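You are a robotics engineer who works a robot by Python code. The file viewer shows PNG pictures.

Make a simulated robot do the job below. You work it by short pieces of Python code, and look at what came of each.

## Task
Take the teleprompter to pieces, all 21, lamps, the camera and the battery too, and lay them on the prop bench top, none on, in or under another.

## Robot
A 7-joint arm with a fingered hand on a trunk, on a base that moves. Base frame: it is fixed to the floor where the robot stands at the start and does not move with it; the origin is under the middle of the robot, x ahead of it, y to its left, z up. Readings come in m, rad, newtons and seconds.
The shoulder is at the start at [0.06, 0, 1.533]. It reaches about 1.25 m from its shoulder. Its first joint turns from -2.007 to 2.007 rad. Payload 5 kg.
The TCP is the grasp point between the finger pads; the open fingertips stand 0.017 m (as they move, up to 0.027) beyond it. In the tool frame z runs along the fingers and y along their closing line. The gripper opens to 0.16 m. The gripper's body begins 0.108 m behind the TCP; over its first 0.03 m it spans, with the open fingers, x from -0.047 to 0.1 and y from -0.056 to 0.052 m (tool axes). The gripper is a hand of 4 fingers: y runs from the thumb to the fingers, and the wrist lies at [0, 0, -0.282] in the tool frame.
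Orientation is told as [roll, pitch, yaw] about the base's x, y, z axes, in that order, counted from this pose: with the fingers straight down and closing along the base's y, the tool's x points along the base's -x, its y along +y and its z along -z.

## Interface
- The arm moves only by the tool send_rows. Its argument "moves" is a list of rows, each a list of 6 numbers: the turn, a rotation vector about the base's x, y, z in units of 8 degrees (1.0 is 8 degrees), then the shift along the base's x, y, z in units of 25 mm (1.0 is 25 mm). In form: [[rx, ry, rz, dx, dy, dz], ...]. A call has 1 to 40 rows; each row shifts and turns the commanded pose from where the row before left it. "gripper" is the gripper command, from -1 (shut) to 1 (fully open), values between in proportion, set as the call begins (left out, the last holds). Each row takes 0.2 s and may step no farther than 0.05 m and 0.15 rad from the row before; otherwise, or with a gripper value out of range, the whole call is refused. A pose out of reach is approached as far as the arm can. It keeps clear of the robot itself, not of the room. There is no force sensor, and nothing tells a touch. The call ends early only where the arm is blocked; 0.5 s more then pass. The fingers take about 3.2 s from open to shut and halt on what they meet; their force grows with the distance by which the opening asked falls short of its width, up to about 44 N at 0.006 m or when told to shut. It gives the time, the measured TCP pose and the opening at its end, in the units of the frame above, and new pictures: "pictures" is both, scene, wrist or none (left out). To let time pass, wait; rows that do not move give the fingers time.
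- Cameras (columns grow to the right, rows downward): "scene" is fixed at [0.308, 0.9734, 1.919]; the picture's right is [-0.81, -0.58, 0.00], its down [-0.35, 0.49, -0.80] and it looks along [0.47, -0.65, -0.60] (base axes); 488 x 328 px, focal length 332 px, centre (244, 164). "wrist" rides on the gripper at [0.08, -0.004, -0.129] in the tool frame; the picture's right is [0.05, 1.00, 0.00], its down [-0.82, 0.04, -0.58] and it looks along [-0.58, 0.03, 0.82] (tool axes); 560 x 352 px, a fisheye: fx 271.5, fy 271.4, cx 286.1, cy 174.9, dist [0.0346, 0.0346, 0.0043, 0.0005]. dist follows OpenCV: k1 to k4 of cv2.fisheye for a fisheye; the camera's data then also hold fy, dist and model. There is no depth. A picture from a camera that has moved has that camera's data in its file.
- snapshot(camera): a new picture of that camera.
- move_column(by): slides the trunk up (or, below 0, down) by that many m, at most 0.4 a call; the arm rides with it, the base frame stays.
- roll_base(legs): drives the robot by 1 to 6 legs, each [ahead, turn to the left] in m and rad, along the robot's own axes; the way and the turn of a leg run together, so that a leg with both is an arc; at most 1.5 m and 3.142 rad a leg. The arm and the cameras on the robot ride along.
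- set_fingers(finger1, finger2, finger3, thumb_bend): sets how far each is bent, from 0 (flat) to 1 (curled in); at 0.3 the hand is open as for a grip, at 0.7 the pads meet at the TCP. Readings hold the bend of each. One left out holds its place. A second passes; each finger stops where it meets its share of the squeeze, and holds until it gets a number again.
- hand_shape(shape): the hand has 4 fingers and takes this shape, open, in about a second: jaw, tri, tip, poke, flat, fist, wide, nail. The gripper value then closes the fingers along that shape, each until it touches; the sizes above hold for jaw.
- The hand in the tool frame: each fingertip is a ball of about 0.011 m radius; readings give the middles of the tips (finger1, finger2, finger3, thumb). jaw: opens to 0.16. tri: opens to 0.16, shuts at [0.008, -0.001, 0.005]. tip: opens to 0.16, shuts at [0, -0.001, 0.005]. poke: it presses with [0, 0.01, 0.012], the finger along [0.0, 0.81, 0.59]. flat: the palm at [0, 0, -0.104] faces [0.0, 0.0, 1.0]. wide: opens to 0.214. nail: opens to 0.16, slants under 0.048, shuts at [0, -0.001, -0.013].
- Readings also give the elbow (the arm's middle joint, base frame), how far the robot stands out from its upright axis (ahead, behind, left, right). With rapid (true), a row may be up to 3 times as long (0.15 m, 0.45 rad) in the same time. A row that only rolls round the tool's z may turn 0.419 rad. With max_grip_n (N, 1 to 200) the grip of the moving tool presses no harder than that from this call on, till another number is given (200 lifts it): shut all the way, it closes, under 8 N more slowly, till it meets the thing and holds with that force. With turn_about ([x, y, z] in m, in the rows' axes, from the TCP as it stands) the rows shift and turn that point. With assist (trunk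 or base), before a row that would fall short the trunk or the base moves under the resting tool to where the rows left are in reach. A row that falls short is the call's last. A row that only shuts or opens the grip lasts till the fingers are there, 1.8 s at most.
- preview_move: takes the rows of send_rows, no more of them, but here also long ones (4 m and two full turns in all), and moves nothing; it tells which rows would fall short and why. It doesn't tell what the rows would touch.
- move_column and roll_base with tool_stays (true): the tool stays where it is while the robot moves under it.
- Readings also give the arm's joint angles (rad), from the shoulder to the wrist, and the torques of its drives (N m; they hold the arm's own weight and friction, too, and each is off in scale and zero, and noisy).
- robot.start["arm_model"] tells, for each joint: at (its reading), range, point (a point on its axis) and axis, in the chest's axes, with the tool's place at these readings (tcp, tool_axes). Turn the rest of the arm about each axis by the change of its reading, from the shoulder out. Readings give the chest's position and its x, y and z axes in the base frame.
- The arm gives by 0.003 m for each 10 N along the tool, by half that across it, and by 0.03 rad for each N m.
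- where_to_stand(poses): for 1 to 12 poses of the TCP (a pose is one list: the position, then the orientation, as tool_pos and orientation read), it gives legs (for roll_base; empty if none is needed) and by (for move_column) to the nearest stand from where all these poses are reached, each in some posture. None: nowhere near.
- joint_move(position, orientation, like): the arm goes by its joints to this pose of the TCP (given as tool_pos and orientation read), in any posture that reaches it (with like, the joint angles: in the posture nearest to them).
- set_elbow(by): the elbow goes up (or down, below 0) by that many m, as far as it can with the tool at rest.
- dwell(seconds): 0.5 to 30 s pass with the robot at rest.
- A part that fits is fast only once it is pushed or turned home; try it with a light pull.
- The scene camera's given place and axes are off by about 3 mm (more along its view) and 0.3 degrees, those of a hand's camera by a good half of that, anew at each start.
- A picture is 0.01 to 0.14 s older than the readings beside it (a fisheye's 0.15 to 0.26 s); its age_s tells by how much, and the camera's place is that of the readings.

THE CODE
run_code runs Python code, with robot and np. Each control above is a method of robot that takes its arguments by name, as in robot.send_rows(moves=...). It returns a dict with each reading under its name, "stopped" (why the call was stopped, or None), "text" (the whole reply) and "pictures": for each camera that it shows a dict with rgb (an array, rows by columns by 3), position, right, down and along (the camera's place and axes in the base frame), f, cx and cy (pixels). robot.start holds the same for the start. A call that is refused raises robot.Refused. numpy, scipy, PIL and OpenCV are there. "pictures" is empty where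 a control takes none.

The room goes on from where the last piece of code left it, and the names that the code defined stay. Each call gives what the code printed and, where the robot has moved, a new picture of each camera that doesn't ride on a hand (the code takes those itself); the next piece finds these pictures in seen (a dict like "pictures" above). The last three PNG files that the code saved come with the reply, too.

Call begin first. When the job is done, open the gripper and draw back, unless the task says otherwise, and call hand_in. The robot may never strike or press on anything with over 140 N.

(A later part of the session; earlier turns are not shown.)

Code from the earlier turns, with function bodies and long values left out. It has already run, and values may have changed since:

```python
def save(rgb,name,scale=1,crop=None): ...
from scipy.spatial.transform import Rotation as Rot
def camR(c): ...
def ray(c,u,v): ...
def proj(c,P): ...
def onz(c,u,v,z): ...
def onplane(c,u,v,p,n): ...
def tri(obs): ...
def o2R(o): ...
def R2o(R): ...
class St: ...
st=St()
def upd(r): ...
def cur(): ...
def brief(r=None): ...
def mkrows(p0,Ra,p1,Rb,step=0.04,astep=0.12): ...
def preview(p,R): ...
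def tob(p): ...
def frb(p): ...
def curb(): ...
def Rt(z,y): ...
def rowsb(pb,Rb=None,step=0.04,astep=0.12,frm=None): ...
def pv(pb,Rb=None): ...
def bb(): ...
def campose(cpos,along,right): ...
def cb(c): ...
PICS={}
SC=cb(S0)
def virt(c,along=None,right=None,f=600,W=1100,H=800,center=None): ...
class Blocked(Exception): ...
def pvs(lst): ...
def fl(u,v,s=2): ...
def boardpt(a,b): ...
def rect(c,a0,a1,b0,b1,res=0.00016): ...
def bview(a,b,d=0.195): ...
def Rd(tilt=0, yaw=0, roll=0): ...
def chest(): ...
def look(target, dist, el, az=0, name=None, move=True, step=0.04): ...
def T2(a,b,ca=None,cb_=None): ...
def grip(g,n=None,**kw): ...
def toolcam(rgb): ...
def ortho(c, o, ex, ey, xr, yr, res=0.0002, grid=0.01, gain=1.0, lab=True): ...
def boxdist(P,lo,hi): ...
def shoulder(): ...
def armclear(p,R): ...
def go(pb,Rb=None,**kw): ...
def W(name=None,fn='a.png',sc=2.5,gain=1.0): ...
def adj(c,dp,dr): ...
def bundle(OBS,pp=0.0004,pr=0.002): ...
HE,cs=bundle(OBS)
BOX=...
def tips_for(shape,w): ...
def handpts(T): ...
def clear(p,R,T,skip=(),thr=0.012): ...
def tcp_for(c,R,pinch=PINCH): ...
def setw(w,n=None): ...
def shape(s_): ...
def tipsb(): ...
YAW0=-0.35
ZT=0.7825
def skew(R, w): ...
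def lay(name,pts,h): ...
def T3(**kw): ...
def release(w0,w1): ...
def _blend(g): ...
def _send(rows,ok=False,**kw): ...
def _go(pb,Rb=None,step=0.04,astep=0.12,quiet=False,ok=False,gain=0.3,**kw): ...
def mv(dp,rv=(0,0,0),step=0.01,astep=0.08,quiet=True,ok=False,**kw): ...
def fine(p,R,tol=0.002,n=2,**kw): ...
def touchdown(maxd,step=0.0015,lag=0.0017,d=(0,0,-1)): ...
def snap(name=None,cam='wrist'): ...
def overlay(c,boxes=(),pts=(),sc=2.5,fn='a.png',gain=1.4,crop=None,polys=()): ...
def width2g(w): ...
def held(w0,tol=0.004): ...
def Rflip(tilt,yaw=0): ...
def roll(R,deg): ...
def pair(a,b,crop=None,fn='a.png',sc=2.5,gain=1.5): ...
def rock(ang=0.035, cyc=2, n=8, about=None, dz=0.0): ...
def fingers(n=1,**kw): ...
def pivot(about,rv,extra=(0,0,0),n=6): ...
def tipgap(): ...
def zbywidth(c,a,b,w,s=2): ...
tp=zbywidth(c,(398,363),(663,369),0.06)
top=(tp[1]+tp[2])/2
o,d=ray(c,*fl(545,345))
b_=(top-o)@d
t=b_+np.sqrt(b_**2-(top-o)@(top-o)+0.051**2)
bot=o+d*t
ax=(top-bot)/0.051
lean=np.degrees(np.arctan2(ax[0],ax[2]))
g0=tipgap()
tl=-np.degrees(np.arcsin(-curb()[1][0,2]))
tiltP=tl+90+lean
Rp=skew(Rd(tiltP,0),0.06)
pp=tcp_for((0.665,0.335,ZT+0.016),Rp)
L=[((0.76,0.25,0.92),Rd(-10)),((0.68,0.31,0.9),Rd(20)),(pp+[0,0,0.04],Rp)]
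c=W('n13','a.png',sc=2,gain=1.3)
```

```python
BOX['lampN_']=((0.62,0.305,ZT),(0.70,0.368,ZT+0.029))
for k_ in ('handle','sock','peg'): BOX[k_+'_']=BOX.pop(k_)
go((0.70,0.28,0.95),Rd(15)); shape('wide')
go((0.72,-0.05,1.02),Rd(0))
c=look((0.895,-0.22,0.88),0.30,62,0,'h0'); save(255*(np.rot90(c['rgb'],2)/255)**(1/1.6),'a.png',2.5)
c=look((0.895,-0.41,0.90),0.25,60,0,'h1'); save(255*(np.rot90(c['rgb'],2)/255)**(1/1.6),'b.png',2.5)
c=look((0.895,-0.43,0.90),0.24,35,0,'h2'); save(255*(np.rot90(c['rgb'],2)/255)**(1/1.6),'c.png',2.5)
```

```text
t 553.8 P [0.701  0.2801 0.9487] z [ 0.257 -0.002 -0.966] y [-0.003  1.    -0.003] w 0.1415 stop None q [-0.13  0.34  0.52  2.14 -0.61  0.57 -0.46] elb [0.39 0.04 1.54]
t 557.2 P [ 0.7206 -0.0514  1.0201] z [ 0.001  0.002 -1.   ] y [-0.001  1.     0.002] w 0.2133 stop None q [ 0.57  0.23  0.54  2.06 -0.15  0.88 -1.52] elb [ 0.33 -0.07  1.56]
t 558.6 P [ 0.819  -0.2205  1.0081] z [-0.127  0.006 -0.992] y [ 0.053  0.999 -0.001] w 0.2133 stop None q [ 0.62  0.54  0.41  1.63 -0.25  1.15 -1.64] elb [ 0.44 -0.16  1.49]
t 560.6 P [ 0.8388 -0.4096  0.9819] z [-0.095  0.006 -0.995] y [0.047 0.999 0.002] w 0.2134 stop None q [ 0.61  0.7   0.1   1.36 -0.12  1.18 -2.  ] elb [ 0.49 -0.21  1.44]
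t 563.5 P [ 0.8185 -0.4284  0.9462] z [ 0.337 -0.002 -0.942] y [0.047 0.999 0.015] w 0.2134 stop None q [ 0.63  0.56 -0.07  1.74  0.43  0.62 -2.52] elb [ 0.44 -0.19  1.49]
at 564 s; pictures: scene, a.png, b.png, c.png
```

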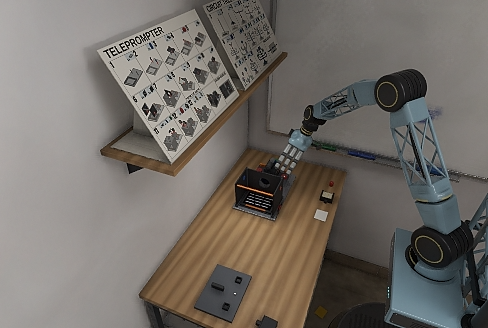

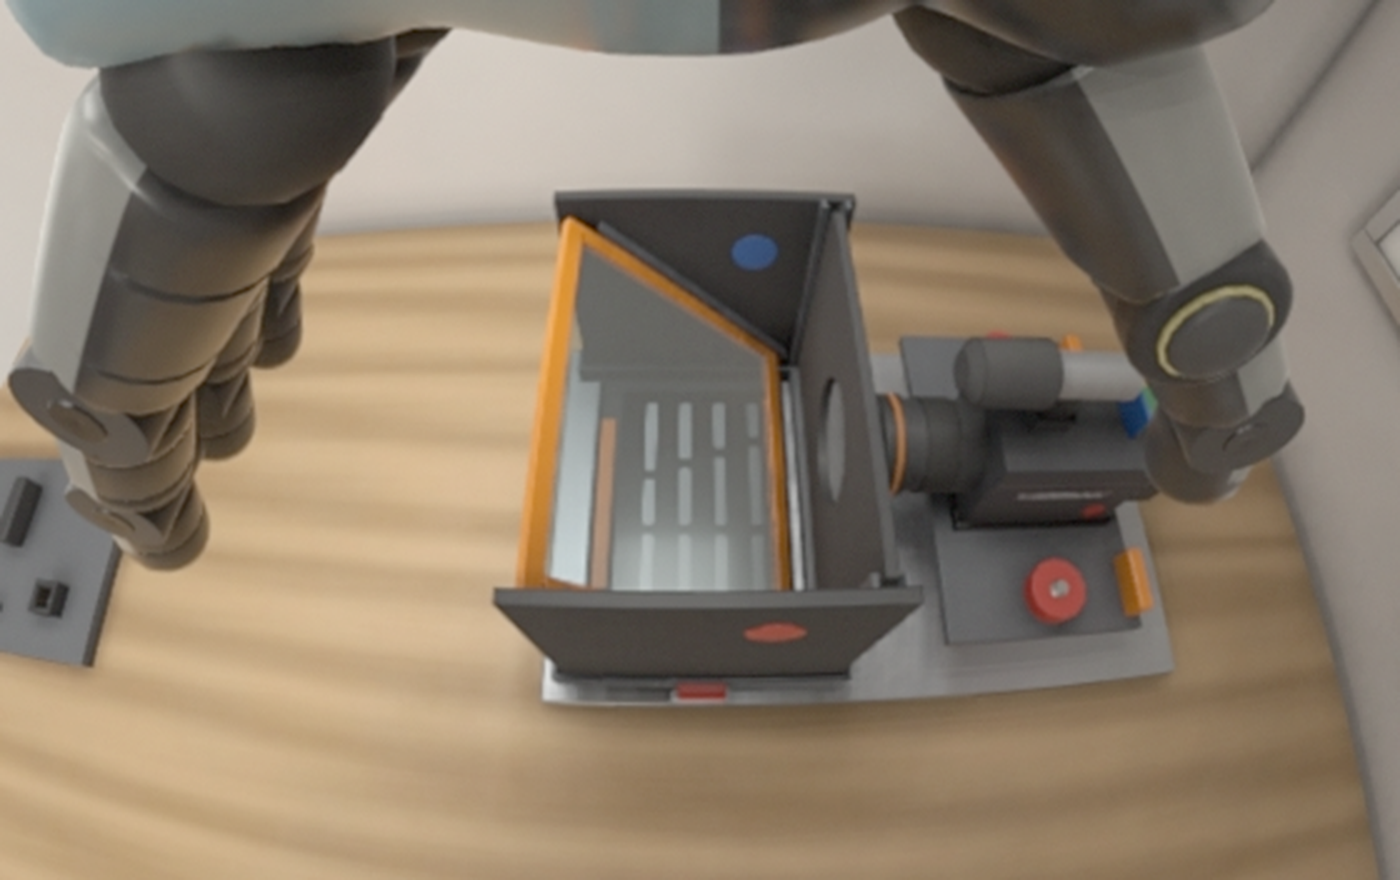

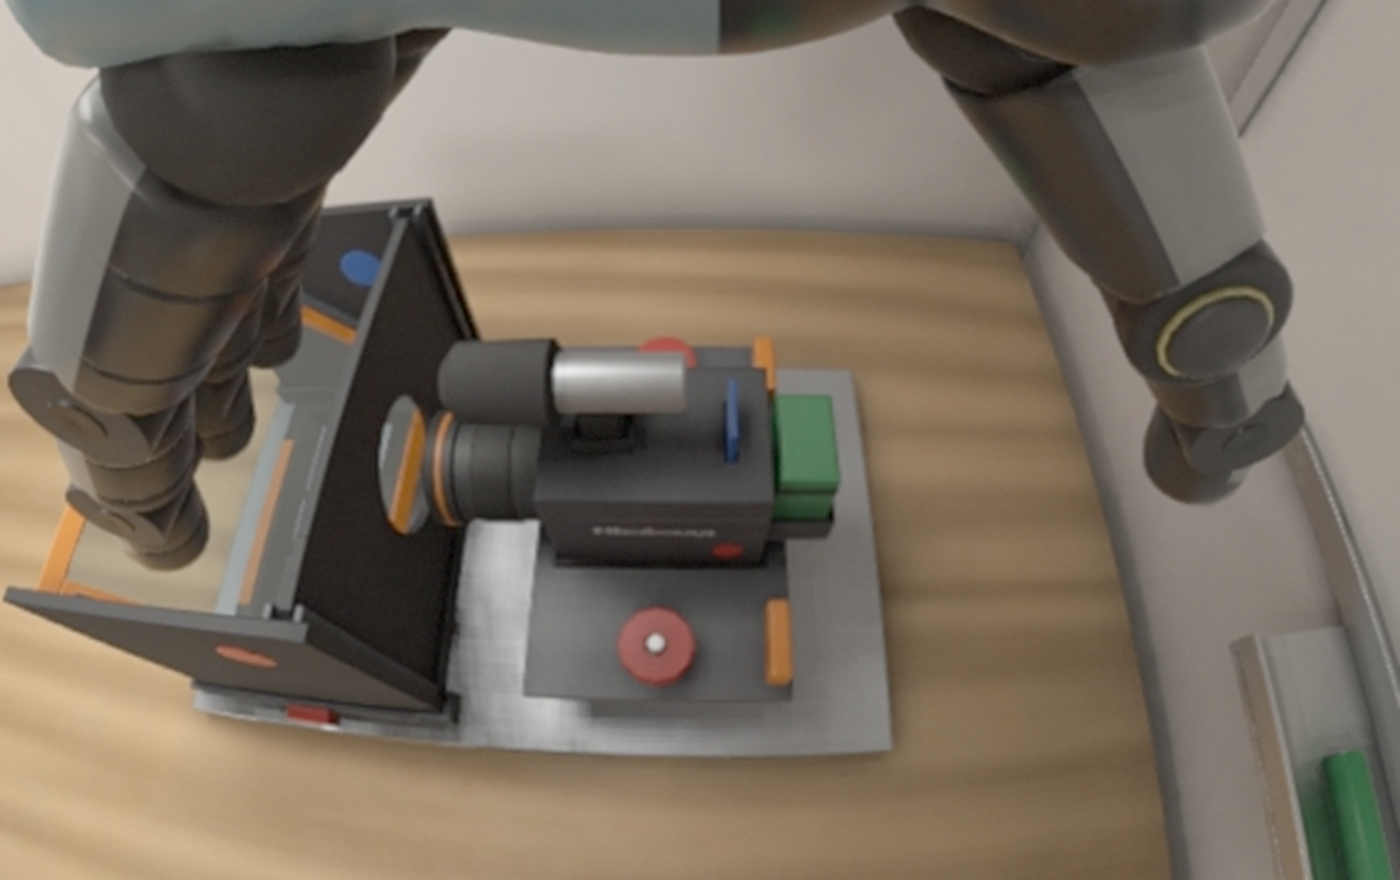

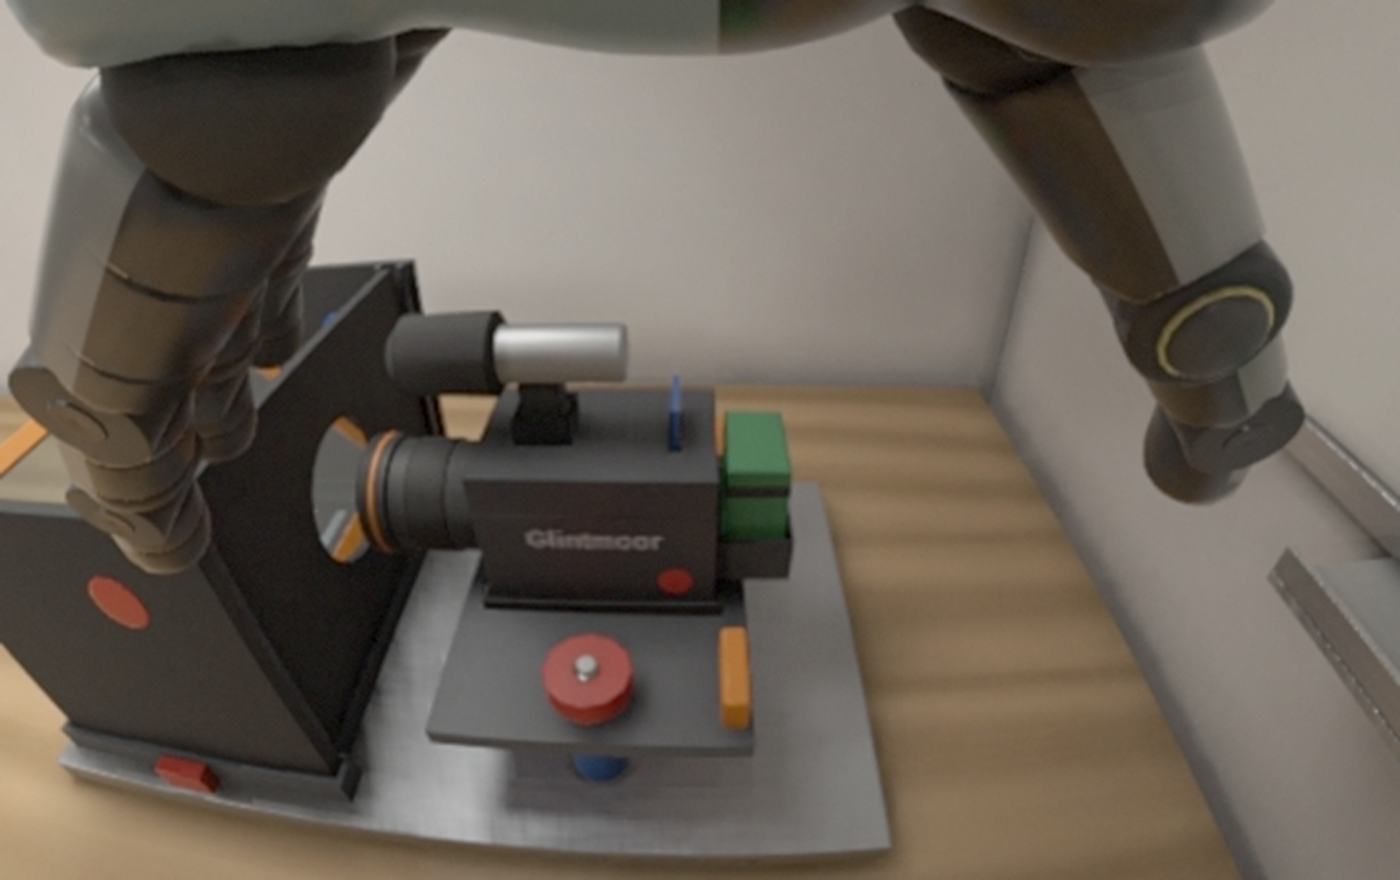

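```python
_go2=go
def go(pb,Rb=None,skip=(),thr=0.003,**kw):
    p0,Ra=st.cmd; Rb=Ra if Rb is None else Rb; pb=np.array(pb,float); T=np.array(st.r['fingertips'])
    rv=Rot.from_matrix(Rb@Ra.T).as_rotvec(); n=int(max(3,np.linalg.norm(pb-p0)/0.008,np.linalg.norm(rv)/0.05))
    start={c[0]:c[2] for c in clear(p0,Ra,T,skip,thr)}
    for t in np.linspace(0,1,n+1)[1:]:
        cl=[c for c in clear(p0+(pb-p0)*t,Rot.from_rotvec(rv*t).as_matrix()@Ra,T,skip,thr) if c[2]<start.get(c[0],99)-0.5]
        if cl: raise Blocked('hand clearance %s at %.2f'%(cl,t))
    return _go2(pb,Rb,**kw)
P3={}
for n,o in dict(micR=dict(h1=(686,381),h2=(628,351),s2=(660,355)),micL=dict(h1=(440,380),h2=(386,352),s2=(454,357)),
  cardTopFar=dict(h1=(732,379),h2=(675,376),s2=(701,371)),cardBotNear=dict(h1=(731,461),h2=(675,449),s2=(700,435)),cardTopNear=dict(h1=(733,432),h2=(676,405)),
  battNR=dict(h1=(839,483),h2=(790,470),s2=(797,457)),battFR=dict(h1=(831,396),h2=(781,412),s2=(789,393)),battNL=dict(h1=(776,484),h2=(723,472)),
  pocketNR=dict(h1=(836,520),h2=(792,540)),
  camNL=dict(h1=(535,502),h2=(466,479),s2=(529,463)),camNR=dict(h1=(773,503),h2=(718,481),s2=(737,464)),camFR=dict(h1=(765,368),h2=(714,391)),
  shoeNL=dict(h1=(574,449),h2=(513,442)),shoeNR=dict(h1=(631,449),h2=(571,442)),camBotNL=dict(h1=(553,566),h2=(484,606)),
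  pin=dict(h0=(1060,588),h1=(655,643),h2=(586,666)),
  sideNF=dict(h0=(494,596),h1=(5,597)),sideNB=dict(h0=(924,598),h1=(305,638)),sideFB=dict(h0=(855,194),h1=(430,198),h2=(414,260)),sideFF=dict(h0=(555,192),m2=(781,123),m1=(450,146)),
  glassTF=dict(h0=(569,218),m2=(787,135),m1=(462,153)),baseBN=dict(h0=(1173,670),h1=(892,749),h2=(890,848))).items():
    P3[n]=T3(**o); print(n,*P3[n])
```

```text
micR [ 0.8967 -0.4083  0.935 ] [0.0001, 0.0008, 0.0008]
micL [ 0.8972 -0.3237  0.936 ] [0.0009, 0.0007, 0.0006]
cardTopFar [ 0.909  -0.4243  0.9179] [0.0005, 0.0007, 0.0012]
cardBotNear [ 0.8833 -0.424   0.9044] [0.0002, 0.0008, 0.0009]
cardTopNear [ 0.8858 -0.4245  0.9208] [0.0006, 0.0006]
battNR [ 0.8758 -0.4631  0.9003] [0.0006, 0.0012, 0.0017]
battFR [ 0.9143 -0.4644  0.8999] [0.0002, 0.0004, 0.0005]
battNL [ 0.8762 -0.4404  0.9006] [0.0003, 0.0003]
pocketNR [ 0.8746 -0.4671  0.8709] [0.0004, 0.0004]
camNL [ 0.8677 -0.3551  0.9036] [0.0001, 0.0004, 0.0004]
camNR [ 0.8672 -0.4382  0.9036] [0.0001, 0.0005, 0.0006]
camFR [ 0.9259 -0.4391  0.9025] [0.0002, 0.0002]
shoeNL [ 0.8888 -0.3673  0.9039] [0.0, 0.0]
shoeNR [ 0.8887 -0.3882  0.904 ] [0.0, 0.0]
camBotNL [ 0.8653 -0.3505  0.843 ] [0.0, 0.0]
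pin [ 0.8283 -0.3959  0.8569] [0.0011, 0.0007, 0.0004]
sideNF [ 0.8079 -0.1559  0.9346] [0.0001, 0.0001]
sideNB [ 0.8067 -0.296   0.9351] [0.0004, 0.0004]
sideFB [ 0.9953 -0.2974  0.9358] [0.0002, 0.0002, 0.0001]
sideFF [ 0.9976 -0.1569  0.935 ] [0.0009, 0.0012, 0.002]
glassTF [ 0.9857 -0.1643  0.9302] [0.0017, 0.0025, 0.0037]
baseBN [ 0.7889 -0.5038  0.7925] [0.0006, 0.0007, 0.0003]
at 564 s; pictures: none, as the robot has not moved
```

```python
overlay(PICS['h1'],[],sc=8,fn='a.png',crop=(200,520,400,680),gain=2); overlay(PICS['h0'],[],sc=8,fn='b.png',crop=(760,170,900,400),gain=2)
print('back near top',T3(h0=(893,576),h1=(284,607))); print('back far top',T3(h0=(837,208),h1=(410,208),h2=(399,268)))
for n,uv in dict(a=(893,576),b=(837,208),c=(864,390)).items(): print(onz(PICS['h0'],*fl(*uv,2.5),0.934))
for n,uv in dict(a=(284,607),b=(410,208),c=(340,410)).items(): print(onz(PICS['h1'],*fl(*uv,2.5),0.934))
print('glass far side', [onplane(PICS['h0'],*fl(*uv,2.5),(0.984,0,0),(1,0,0)).round(4) for uv in [(567,218),(583,226),(779,352)]])
print('glass top in s4', [onplane(PICS['s4'],*fl(*uv,2.5),(0,-0.163,0),(0,1,0)).round(4) for uv in [(414,243),(973,243)]])
```

```text
back near top (array([ 0.8152, -0.2863,  0.9348]), [0.0009, 0.0009])
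back far top (array([ 0.991 , -0.2892,  0.933 ]), [0.0023, 0.0017, 0.0016])
[ 0.8145 -0.2865  0.934 ]
[ 0.9865 -0.2878  0.934 ]
[ 0.8868 -0.2851  0.934 ]
[ 0.8163 -0.2855  0.934 ]
[ 0.992  -0.2881  0.934 ]
[ 0.8874 -0.2877  0.934 ]
glass far side [array([ 0.984 , -0.1637,  0.9294]), array([ 0.984 , -0.1705,  0.924 ]), array([ 0.984 , -0.2728,  0.8225])]
glass top in s4 [array([ 0.9849, -0.163 ,  0.9255]), array([ 0.8087, -0.163 ,  0.9253])]
at 564 s; pictures: a.png, b.png
```

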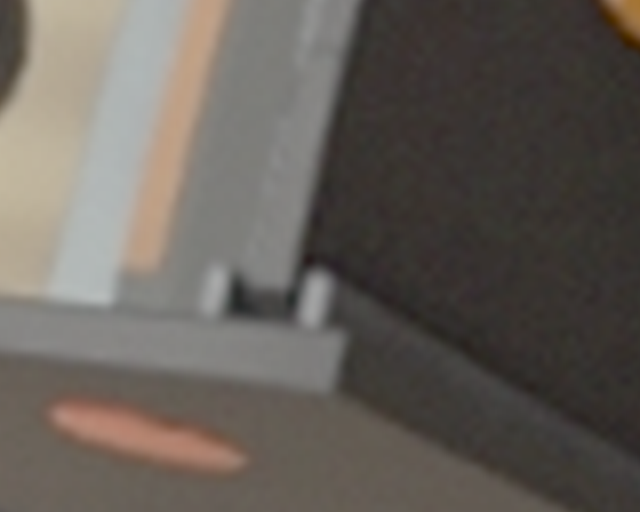

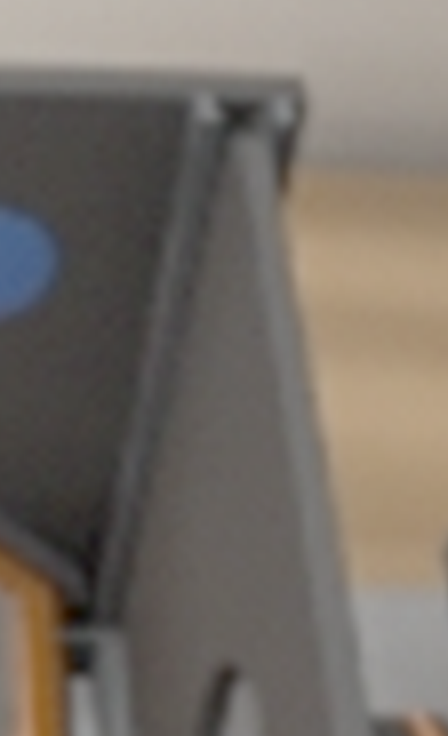

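```python
BOX.update(sideN=((0.805,-0.297,0.795),(0.812,-0.156,0.935)),sideF=((0.985,-0.298,0.795),(0.993,-0.157,0.935)),back=((0.814,-0.2893,0.797),(0.983,-0.2843,0.933)),
 grooveN=((0.812,-0.294,0.8),(0.818,-0.279,0.935)),grooveF=((0.979,-0.295,0.8),(0.985,-0.28,0.935)),
 cam=((0.8675,-0.4385,0.843),(0.9255,-0.355,0.903)),mic=((0.884,-0.408,0.9225),(0.91,-0.3237,0.9485)),shoe=((0.888,-0.388,0.9),(0.906,-0.367,0.925)),
 lens=((0.8735,-0.355,0.85),(0.9195,-0.315,0.896)),card=((0.8845,-0.4257,0.9),(0.909,-0.4232,0.919)),batt=((0.876,-0.464,0.871),(0.914,-0.44,0.9005)),pocket=((0.873,-0.467,0.85),(0.917,-0.438,0.871)))
for i in range(11):
    s_=i*0.0147; BOX['glass%d'%i]=((0.812,-0.162-s_*0.7071-0.011,0.931-s_*0.7071-0.012),(0.985,-0.162-s_*0.7071+0.001,0.931-s_*0.7071))
GL=['glass%d'%i for i in range(11)]
Rg=Rd(0,YAW0); cg=np.array([0.863,-0.2866,0.925]); pg=tcp_for(cg,Rg)
print(clear(pg,Rg,tips_for('jaw',0.022)),armclear(pg+[0,0,0.143],Rg))
def Rlay(th): return Rd(0,0,-(90-th))
Lp=0.128
def laypose(th,vb,u,h=0.0): return np.array([u,vb+Lp*np.cos(np.radians(th)),ZT+0.003+Lp*np.sin(np.radians(th))+h])
L=[(pg+[-0.03,0,0.06],Rg),(pg,Rg),(pg+[0,0,0.143],Rg),((0.80,-0.2,1.085),Rg),((0.78,0.0,1.05),Rg),((0.9,0.03,0.95),Rlay(45)),(tcp_for(laypose(18,-0.12,1.0),Rlay(18)),Rlay(18)),((1.0,0.02,0.80),Rlay(45)),((1.0,0.03,0.80),Rlay(90))]
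print(pvs(L))
```

```text
[('mic', 'th.1', 9.2), ('back', 'th.0', 9.3), ('sideN', 'f1.0', 9.7), ('grooveN', 'f1.0', 10.7)] (0.0, 0.236)
14 every row is in reach
at 564 s; pictures: scene
```

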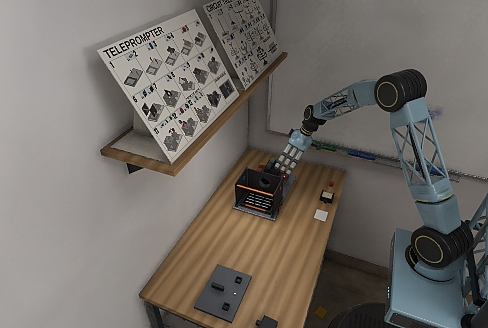

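```python
go((0.80,-0.42,1.01),Rd(10)); shape('jaw'); setw(0.024)
go(pg+[-0.02,0,0.07],Rg); go(pg+[0,0,0.03],Rg,quiet=True); fine(pg,Rg,step=0.008); print(tipsb())
overlay(snap('k0'),['back'],tipsb(),fn='a.png',gain=1.6)
```

```text
t 564.9 P [ 0.7999 -0.4202  1.0097] z [ 0.174 -0.    -0.985] y [0.002 1.    0.   ] w 0.2134 stop None q [ 0.51  0.51 -0.19  1.63  0.26  0.88 -2.38] elb [ 0.44 -0.15  1.5 ]
t 571.2 P [ 0.8428 -0.2862  0.9989] z [ 0.002 -0.    -1.   ] y [0.003 1.    0.   ] w 0.0233 stop None q [ 0.25  0.54 -0.22  1.6   0.14  1.01 -2.08] elb [ 0.48 -0.09  1.49]
t 573.2 P [ 0.8625 -0.286   0.9309] z [ 0.  0. -1.] y [0.003 1.    0.   ] w 0.0233 stop None q [ 0.26  0.64 -0.2   1.59  0.15  0.92 -2.08] elb [ 0.51 -0.1   1.46]
[[ 0.8325 -0.264   0.9249]
 [ 0.8624 -0.2634  0.925 ]
 [ 0.8927 -0.2639  0.9242]
 [ 0.8625 -0.31    0.9271]]
at 574 s; pictures: scene, a.png
```

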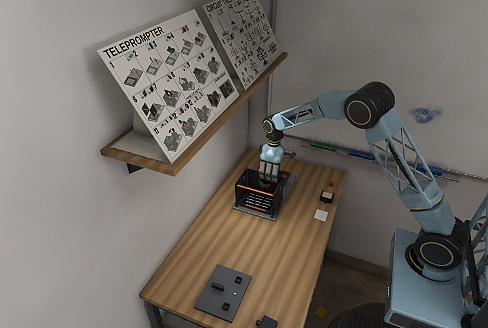

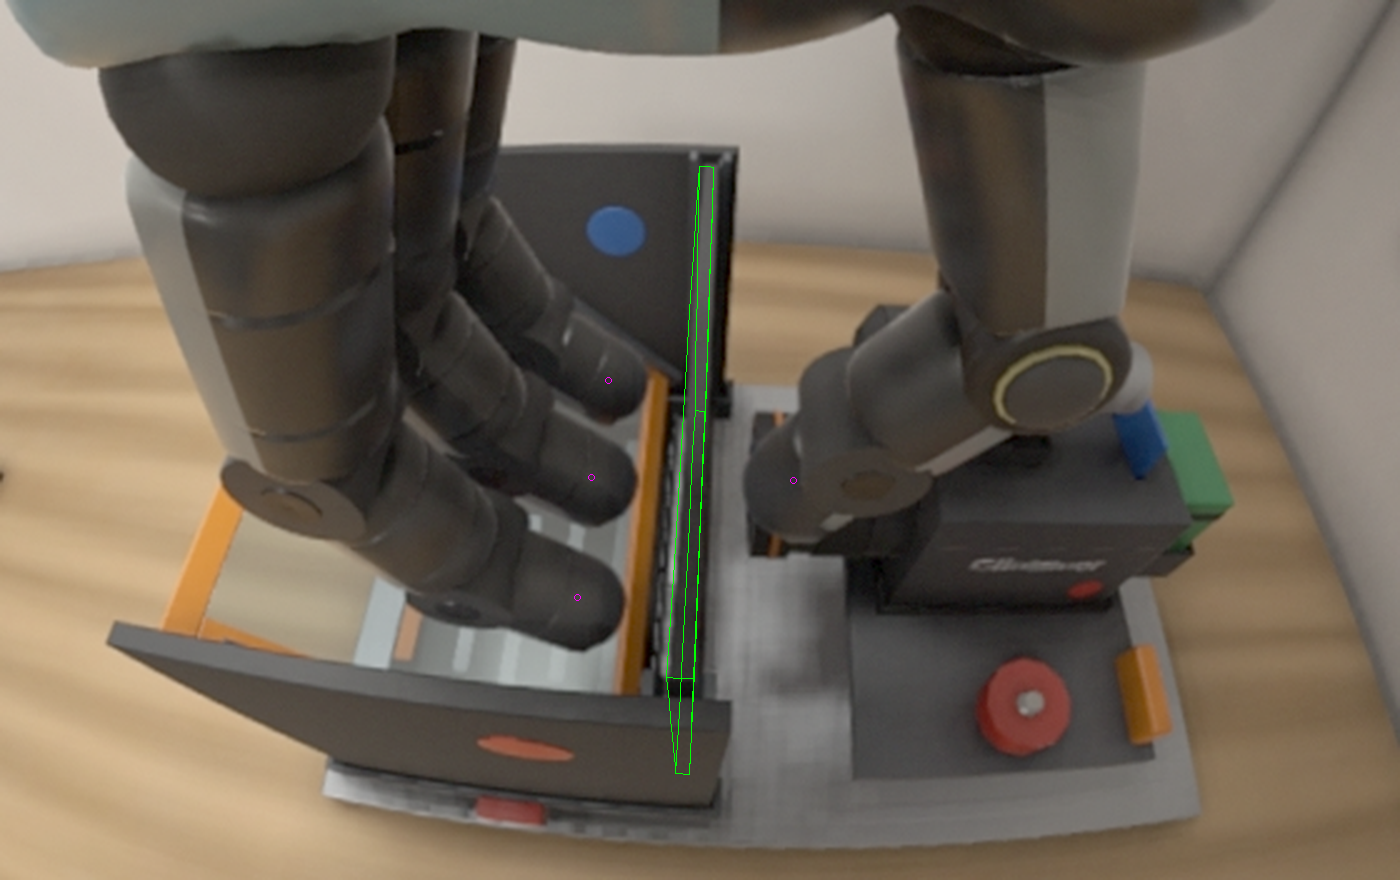

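```python
mv((0,0,-0.0015)); print(setw(0,25)); print(tipsb()); snap('k1')
def pull(d,n,step=0.002):
    d=np.array(d,float); out=[]
    for i in range(n):
        mv(d*step); out.append(round(float((st.cmd[0]-curb()[0])@d)*1000,1))
    print('lag mm',out,'w',st.r['gripper_width'])
pull((0,0,1),6); snap('k2')
overlay(PICS['k2'],['sideN','sideF','base'],fn='a.png',gain=1.6)
```

```text
0.0
[[ 0.8327 -0.277   0.9225]
 [ 0.8626 -0.2773  0.9231]
 [ 0.8929 -0.2774  0.9211]
 [ 0.8627 -0.2996  0.9241]]
lag mm [0.8, -0.2, 1.0, 0.7, 2.1, 0.8] w 0.0
at 580 s; pictures: scene, a.png
```

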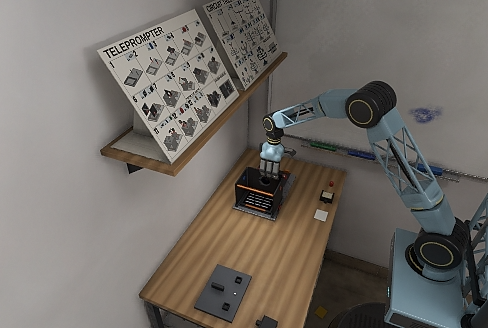

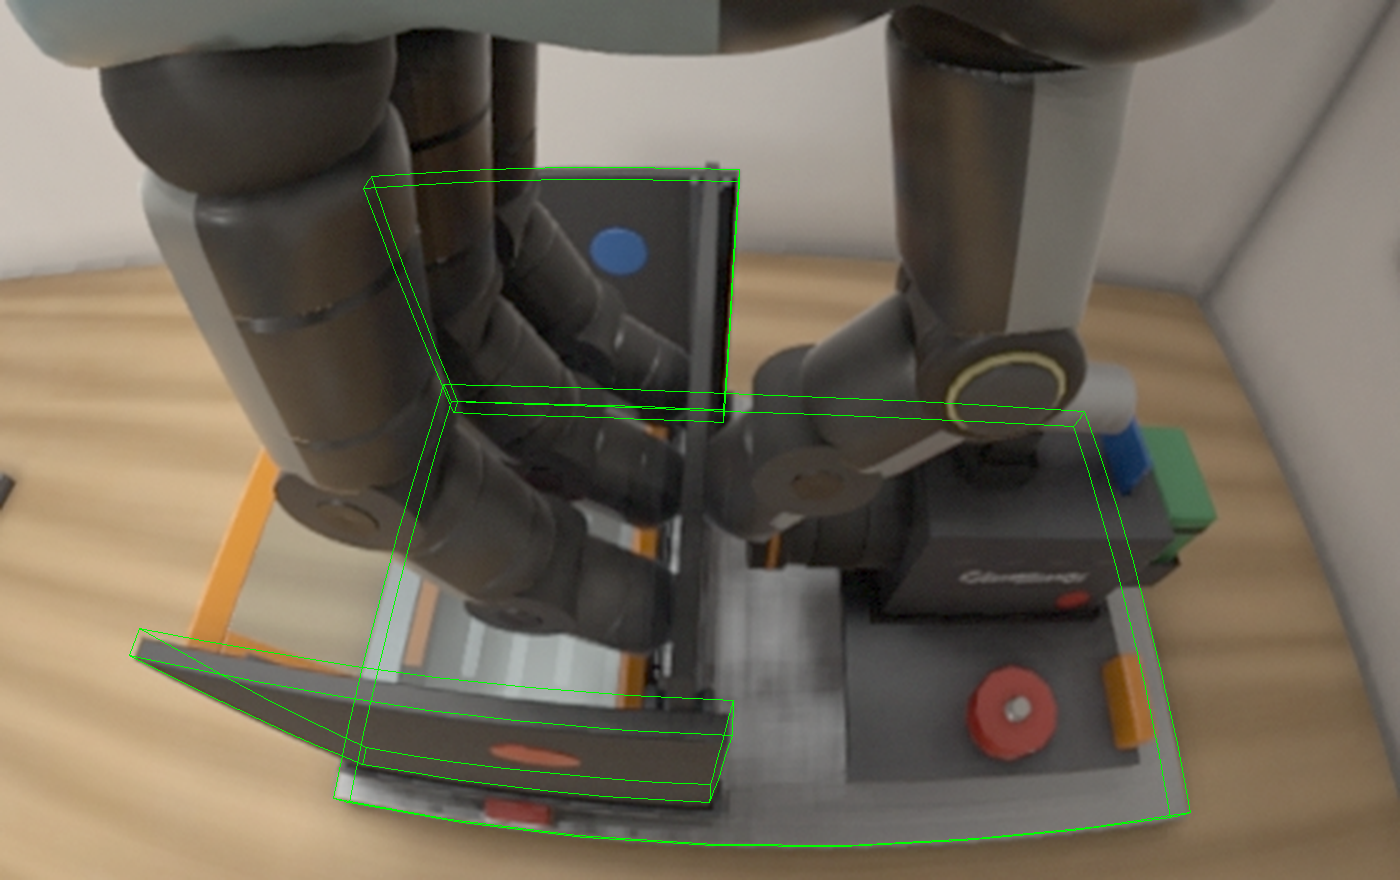

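```python
g0=tipgap(); print(g0)
pull((0,0,1),4,0.016); snap('k3'); overlay(PICS['k3'],['sideN','sideF','base'],fn='a.png',gain=1.6,sc=1.8)
if abs(tipgap()-g0)>0.002 or np.linalg.norm(curb()[0]-st.cmd[0])>0.003: raise Blocked('check')
mv((0,0,0.05),step=0.008); pull((0,0,1),2,0.008); bb(); print(tipgap())
snap('k4'); overlay(PICS['k4'],['sideN','sideF','base'],fn='b.png',gain=1.6,sc=1.8)
save(snap(cam='scene')['rgb'][80:230,180:340],'c.png',6)
```

```text
0.0223
lag mm [-0.5, -0.4, -2.0, -1.0] w 0.0
lag mm [-0.5, -0.7] w 0.0
t 587.1 P [ 0.8635 -0.2844  1.0715] z [ 0.  0. -1.] y [0.003 1.    0.   ] w 0.0 stop None q [ 0.25  0.52 -0.22  1.47  0.12  1.16 -2.05] elb [ 0.47 -0.08  1.49]
0.0223
at 588 s; pictures: scene, a.png, b.png, c.png
```

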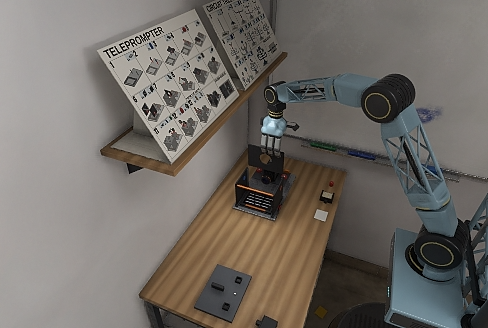

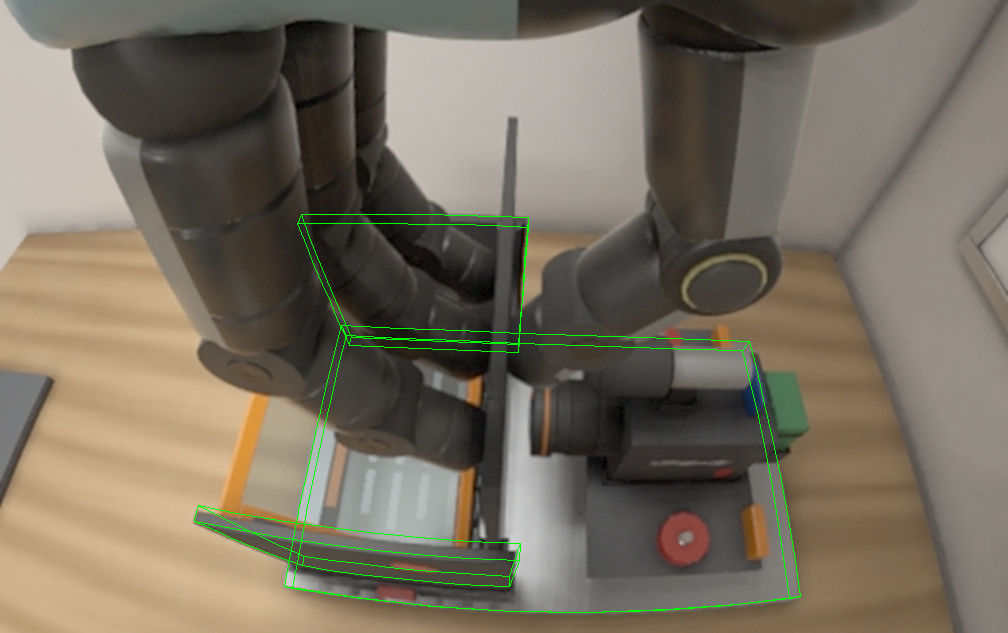

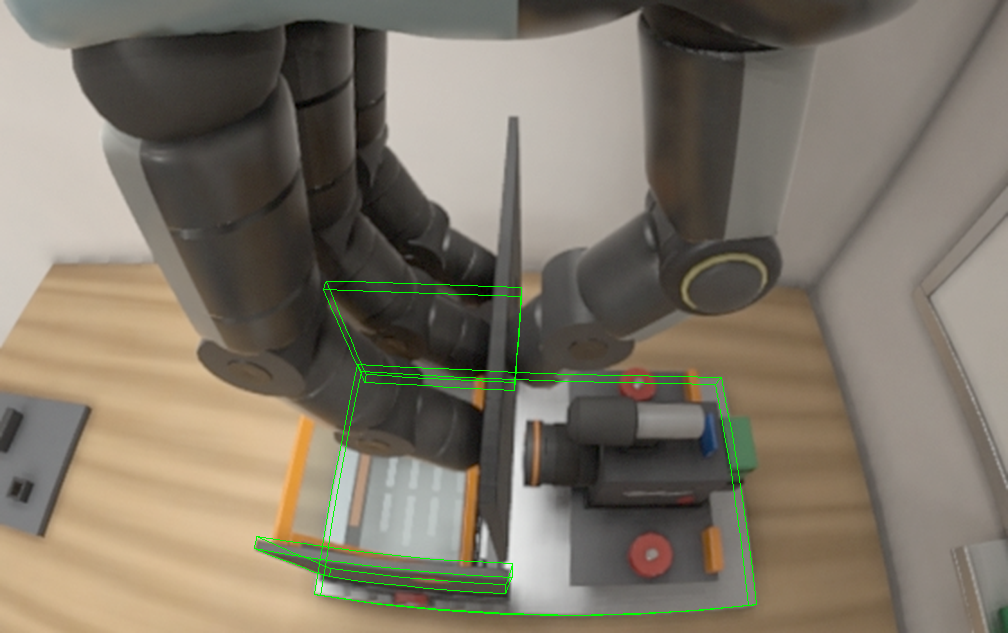

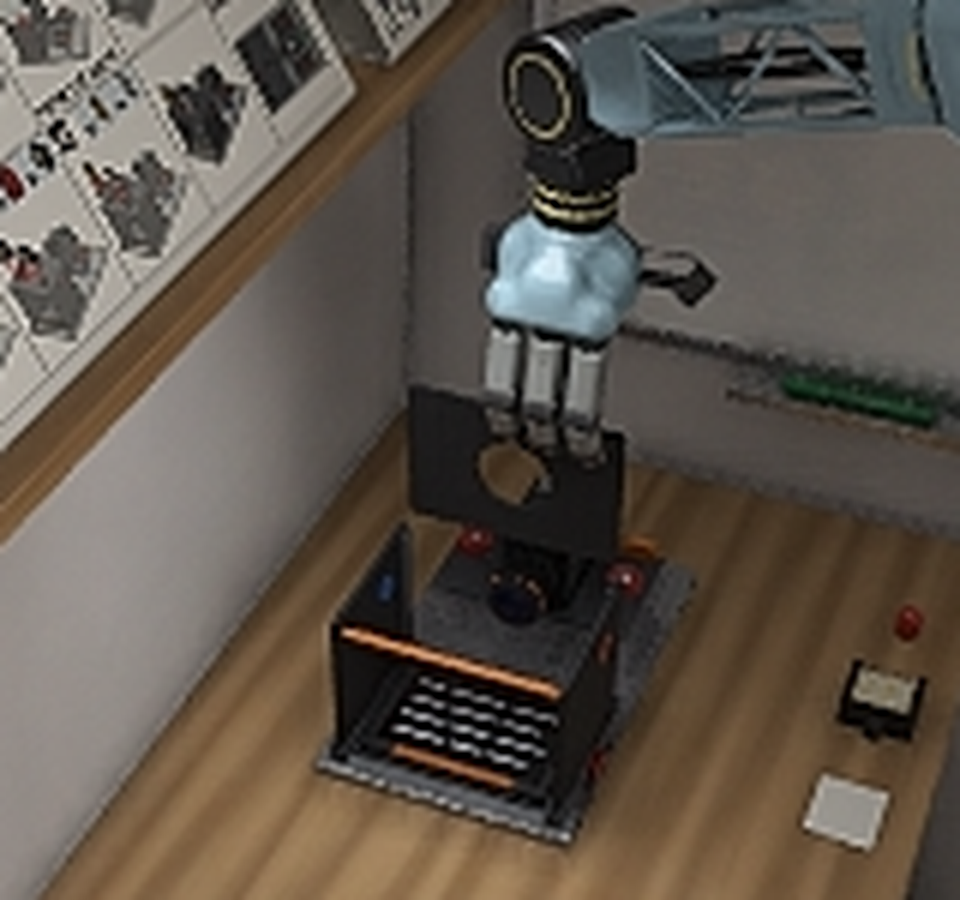

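```python
pts=[onplane(SC,180+u/6-0.5,80+v/6-0.5,(0,-0.2835,0),(0,1,0)) for u,v in [(625,432),(613,560),(408,387),(412,513)]]; print(np.round(pts,4))
print([onplane(SC,180+u/6-0.5,80+v/6-0.5,(0,-0.157,0),(0,1,0)).round(4) for u,v in [(333,622)]], onz(SC,180+316/6-0.5,80+766/6-0.5,0.794))
del BOX['back']
mv((-0.07,0.03,0.004),step=0.015)
go((0.78,0.0,1.07),Rg,step=0.025); go((0.92,0.05,0.96),Rlay(45),step=0.025,astep=0.08)
print(tipgap()); W('k5','a.png',sc=2,gain=1.5)
```

```text
[[ 0.8216 -0.2835  1.083 ]
 [ 0.8222 -0.2835  0.963 ]
 [ 0.9934 -0.2835  1.0776]
 [ 0.9891 -0.2835  0.9585]]
[array([ 1.0012, -0.157 ,  0.9401])] [ 1.0136 -0.1456  0.794 ]
t 592.4 P [ 0.7799 -0.0003  1.0707] z [-0.    -0.002 -1.   ] y [ 0.003  1.    -0.002] w 0.0 stop None q [-0.1   0.25 -0.11  1.87  0.03  1.02 -1.58] elb [0.36 0.01 1.56]
t 594.8 P [0.9197 0.0493 0.9614] z [ 0.003 -0.705 -0.709] y [-0.001  0.709 -0.705] w 0.0 stop None q [-0.53  0.79 -0.3   1.47 -0.57  1.22 -1.  ] elb [0.53 0.18 1.41]
0.0223
at 595 s; pictures: scene, a.png
```

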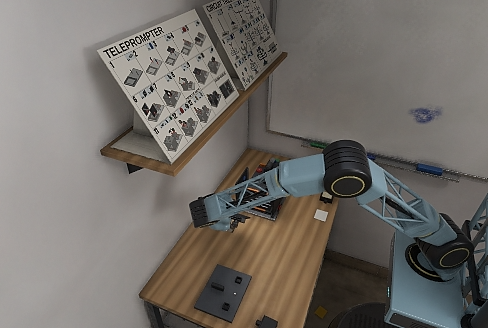

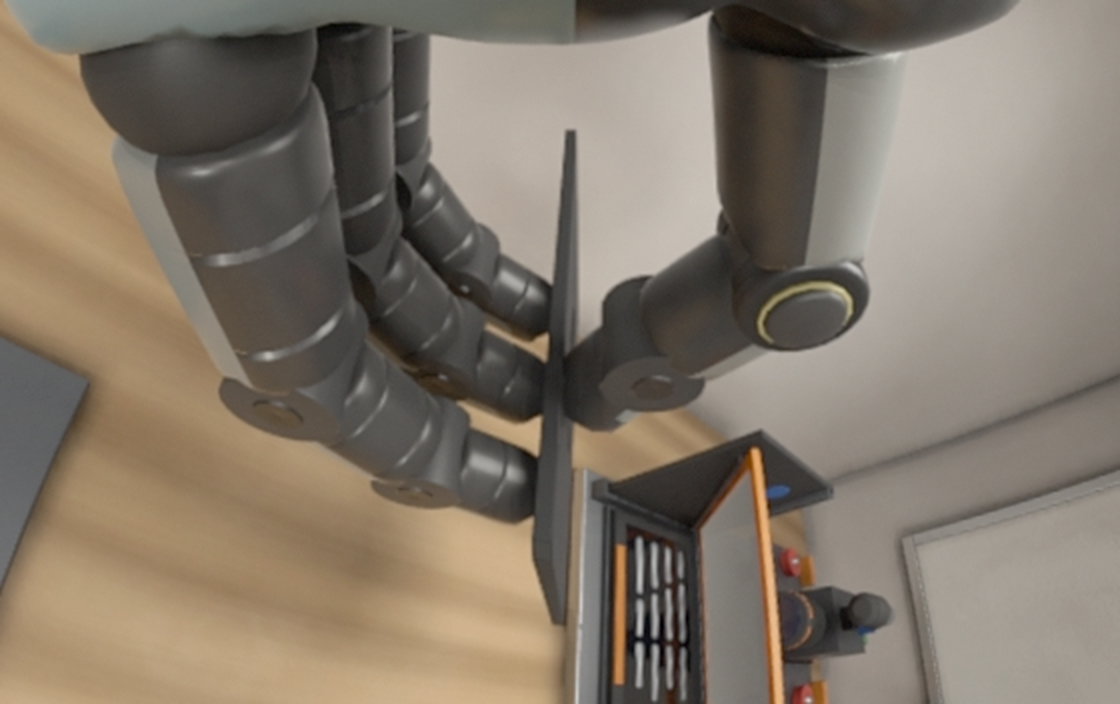

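```python
def tcam(c):
    return adj(toolcam(c['rgb']),HE[:3],HE[3:])
tc=tcam(PICS['k5'])
print('top near',onplane(tc,*fl(543,541),(0,0,-0.003),(0,0,1)),'top far',onplane(tc,*fl(570,131),(0,0,-0.003),(0,0,1)))
bn_=onplane(tc,*fl(559,621),(0,0,0.117),(0,0,1)); print('bottom near',bn_)
```

```text
top near [ 0.0481 -0.0009 -0.003 ] top far [-0.122  -0.0031 -0.003 ]
bottom near [ 0.0512 -0.0073  0.117 ]
at 595 s; pictures: none, as the robot has not moved
```

```python
FC=np.array([0,0.009,0.0065])   # middle fingertip centre in the tool frame, jaw closed on a plate
def edgepose(th,E,etool):
    R=Rlay(th); return np.array(E)-R@np.array(etool),R
etool=np.array([0,-0.0048,0.117]); E=np.array([1.003,-0.105,ZT-0.001])
p,R=edgepose(24,E,etool); print(p,clear(p,R,np.array(st.r['fingertips']),thr=0.02))
go(p+[0,0,0.06],R,step=0.02,astep=0.08); go(p+[0,0,0.008],R,step=0.01); print(tipgap())
W('k6','a.png',sc=2,gain=1.5)
touchdown(0.012,lag=0.0015); W('k7','b.png',sc=2,gain=1.5); print(tipsb())
```

```text
[1.003  0.0038 0.8247] [('table', 'f1.2', 10.5)]
t 597.1 P [1.0021 0.0037 0.8855] z [-0.002 -0.912 -0.41 ] y [-0.002  0.41  -0.912] w 0.0 stop None q [-0.53  1.16 -0.42  1.15 -0.72  1.37 -0.96] elb [0.61 0.22 1.25]
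t 598.6 P [1.003  0.0047 0.8322] z [ 0.001 -0.912 -0.409] y [-0.     0.409 -0.912] w 0.0 stop None q [-0.52  1.23 -0.4   1.12 -0.71  1.34 -0.92] elb [0.62 0.22 1.21]
0.0223
touchdown 0.012 [0.9, -0.4, 0.2, 0.4, 0.1, -0.8, 0.7, 1.1] P [1.0033 0.0055 0.8217]
[[ 0.9731  0.0038  0.8108]
 [ 1.003   0.0042  0.8112]
 [ 1.0333  0.0023  0.8103]
 [ 1.0032 -0.004   0.8319]]
at 604 s; pictures: scene, a.png, b.png
```

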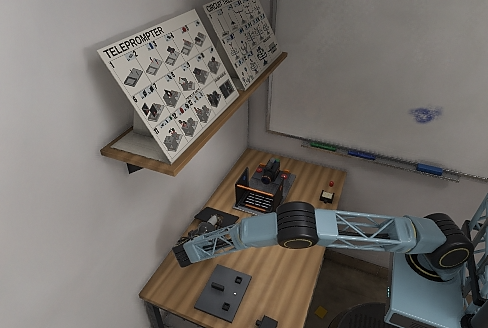

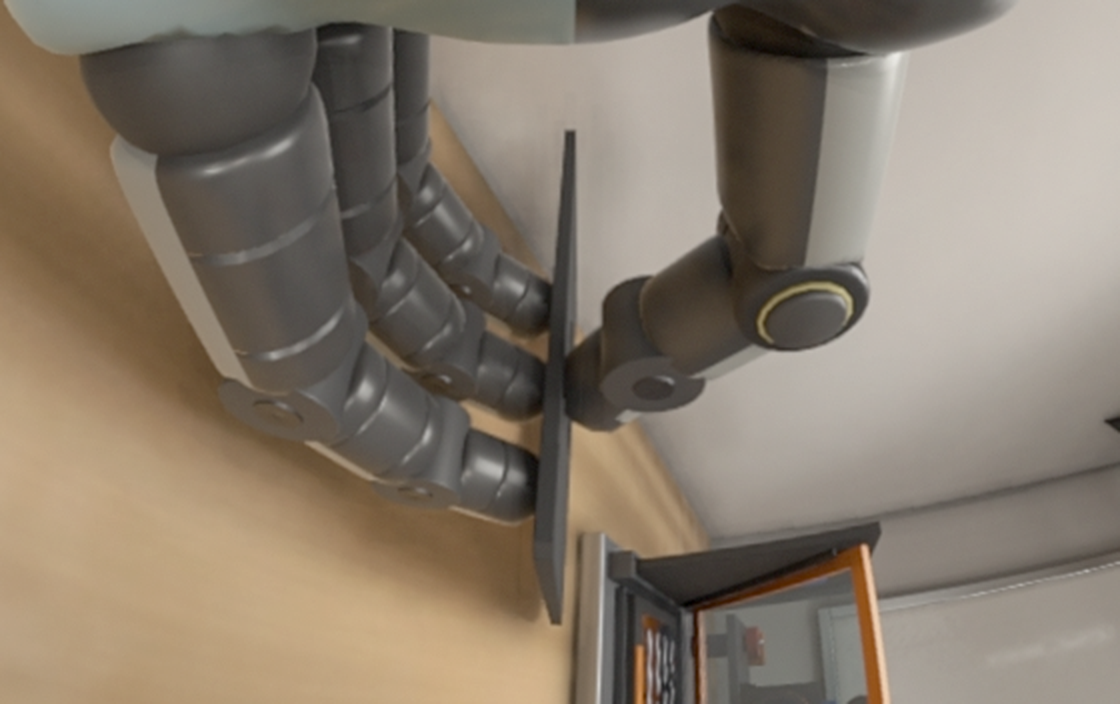

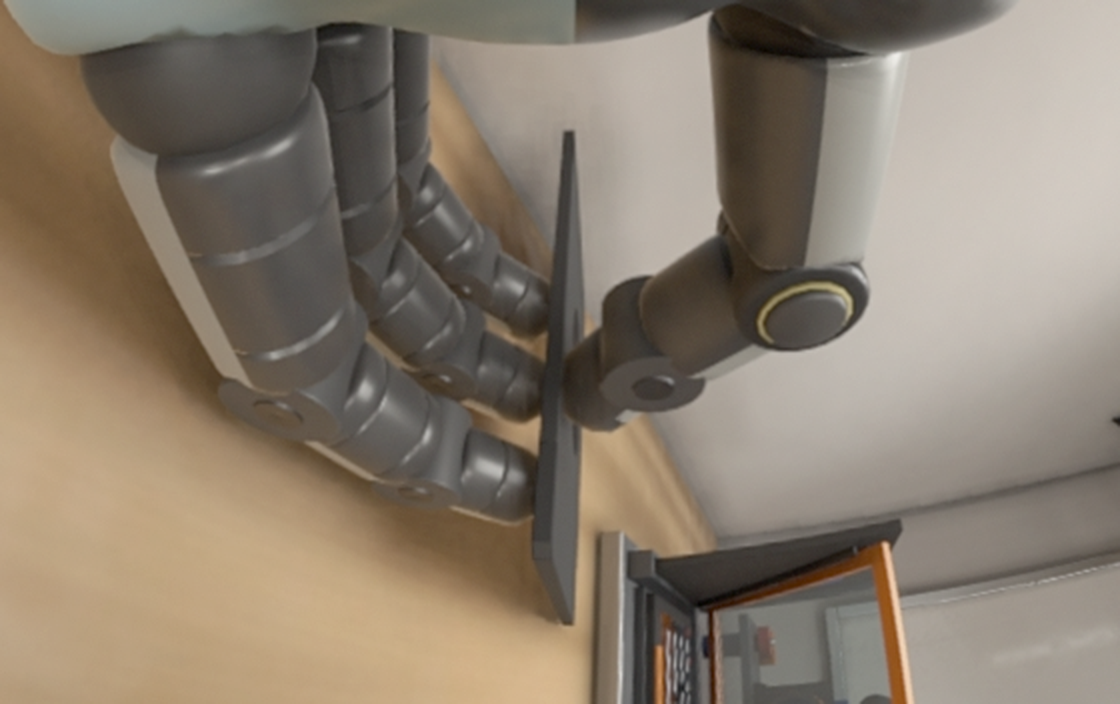

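```python
print(st.r['bend'])
fingers(thumb_bend=0.6); fingers(3,thumb_bend=0.05)
W('k8','a.png',sc=2,gain=1.5); print(tipsb())
```

```text
[0.71, 0.7, 0.7, 0.69]
[0.7, 0.7, 0.7, 0.6] [[0.0301, 0.0095, 0.006], [0.0002, 0.0082, 0.0076], [-0.0301, 0.0093, 0.0076], [0.0001, -0.0306, 0.0027]]
[0.7, 0.7, 0.7, 0.24] [[0.0301, 0.0095, 0.006], [0.0002, 0.0082, 0.0076], [-0.0301, 0.0093, 0.0076], [-0.0001, -0.1145, -0.0096]]
[[ 0.9732  0.0038  0.8107]
 [ 1.0031  0.0018  0.8113]
 [ 1.0334  0.0023  0.8104]
 [ 1.0026 -0.033   0.93  ]]
at 609 s; pictures: scene, a.png
```

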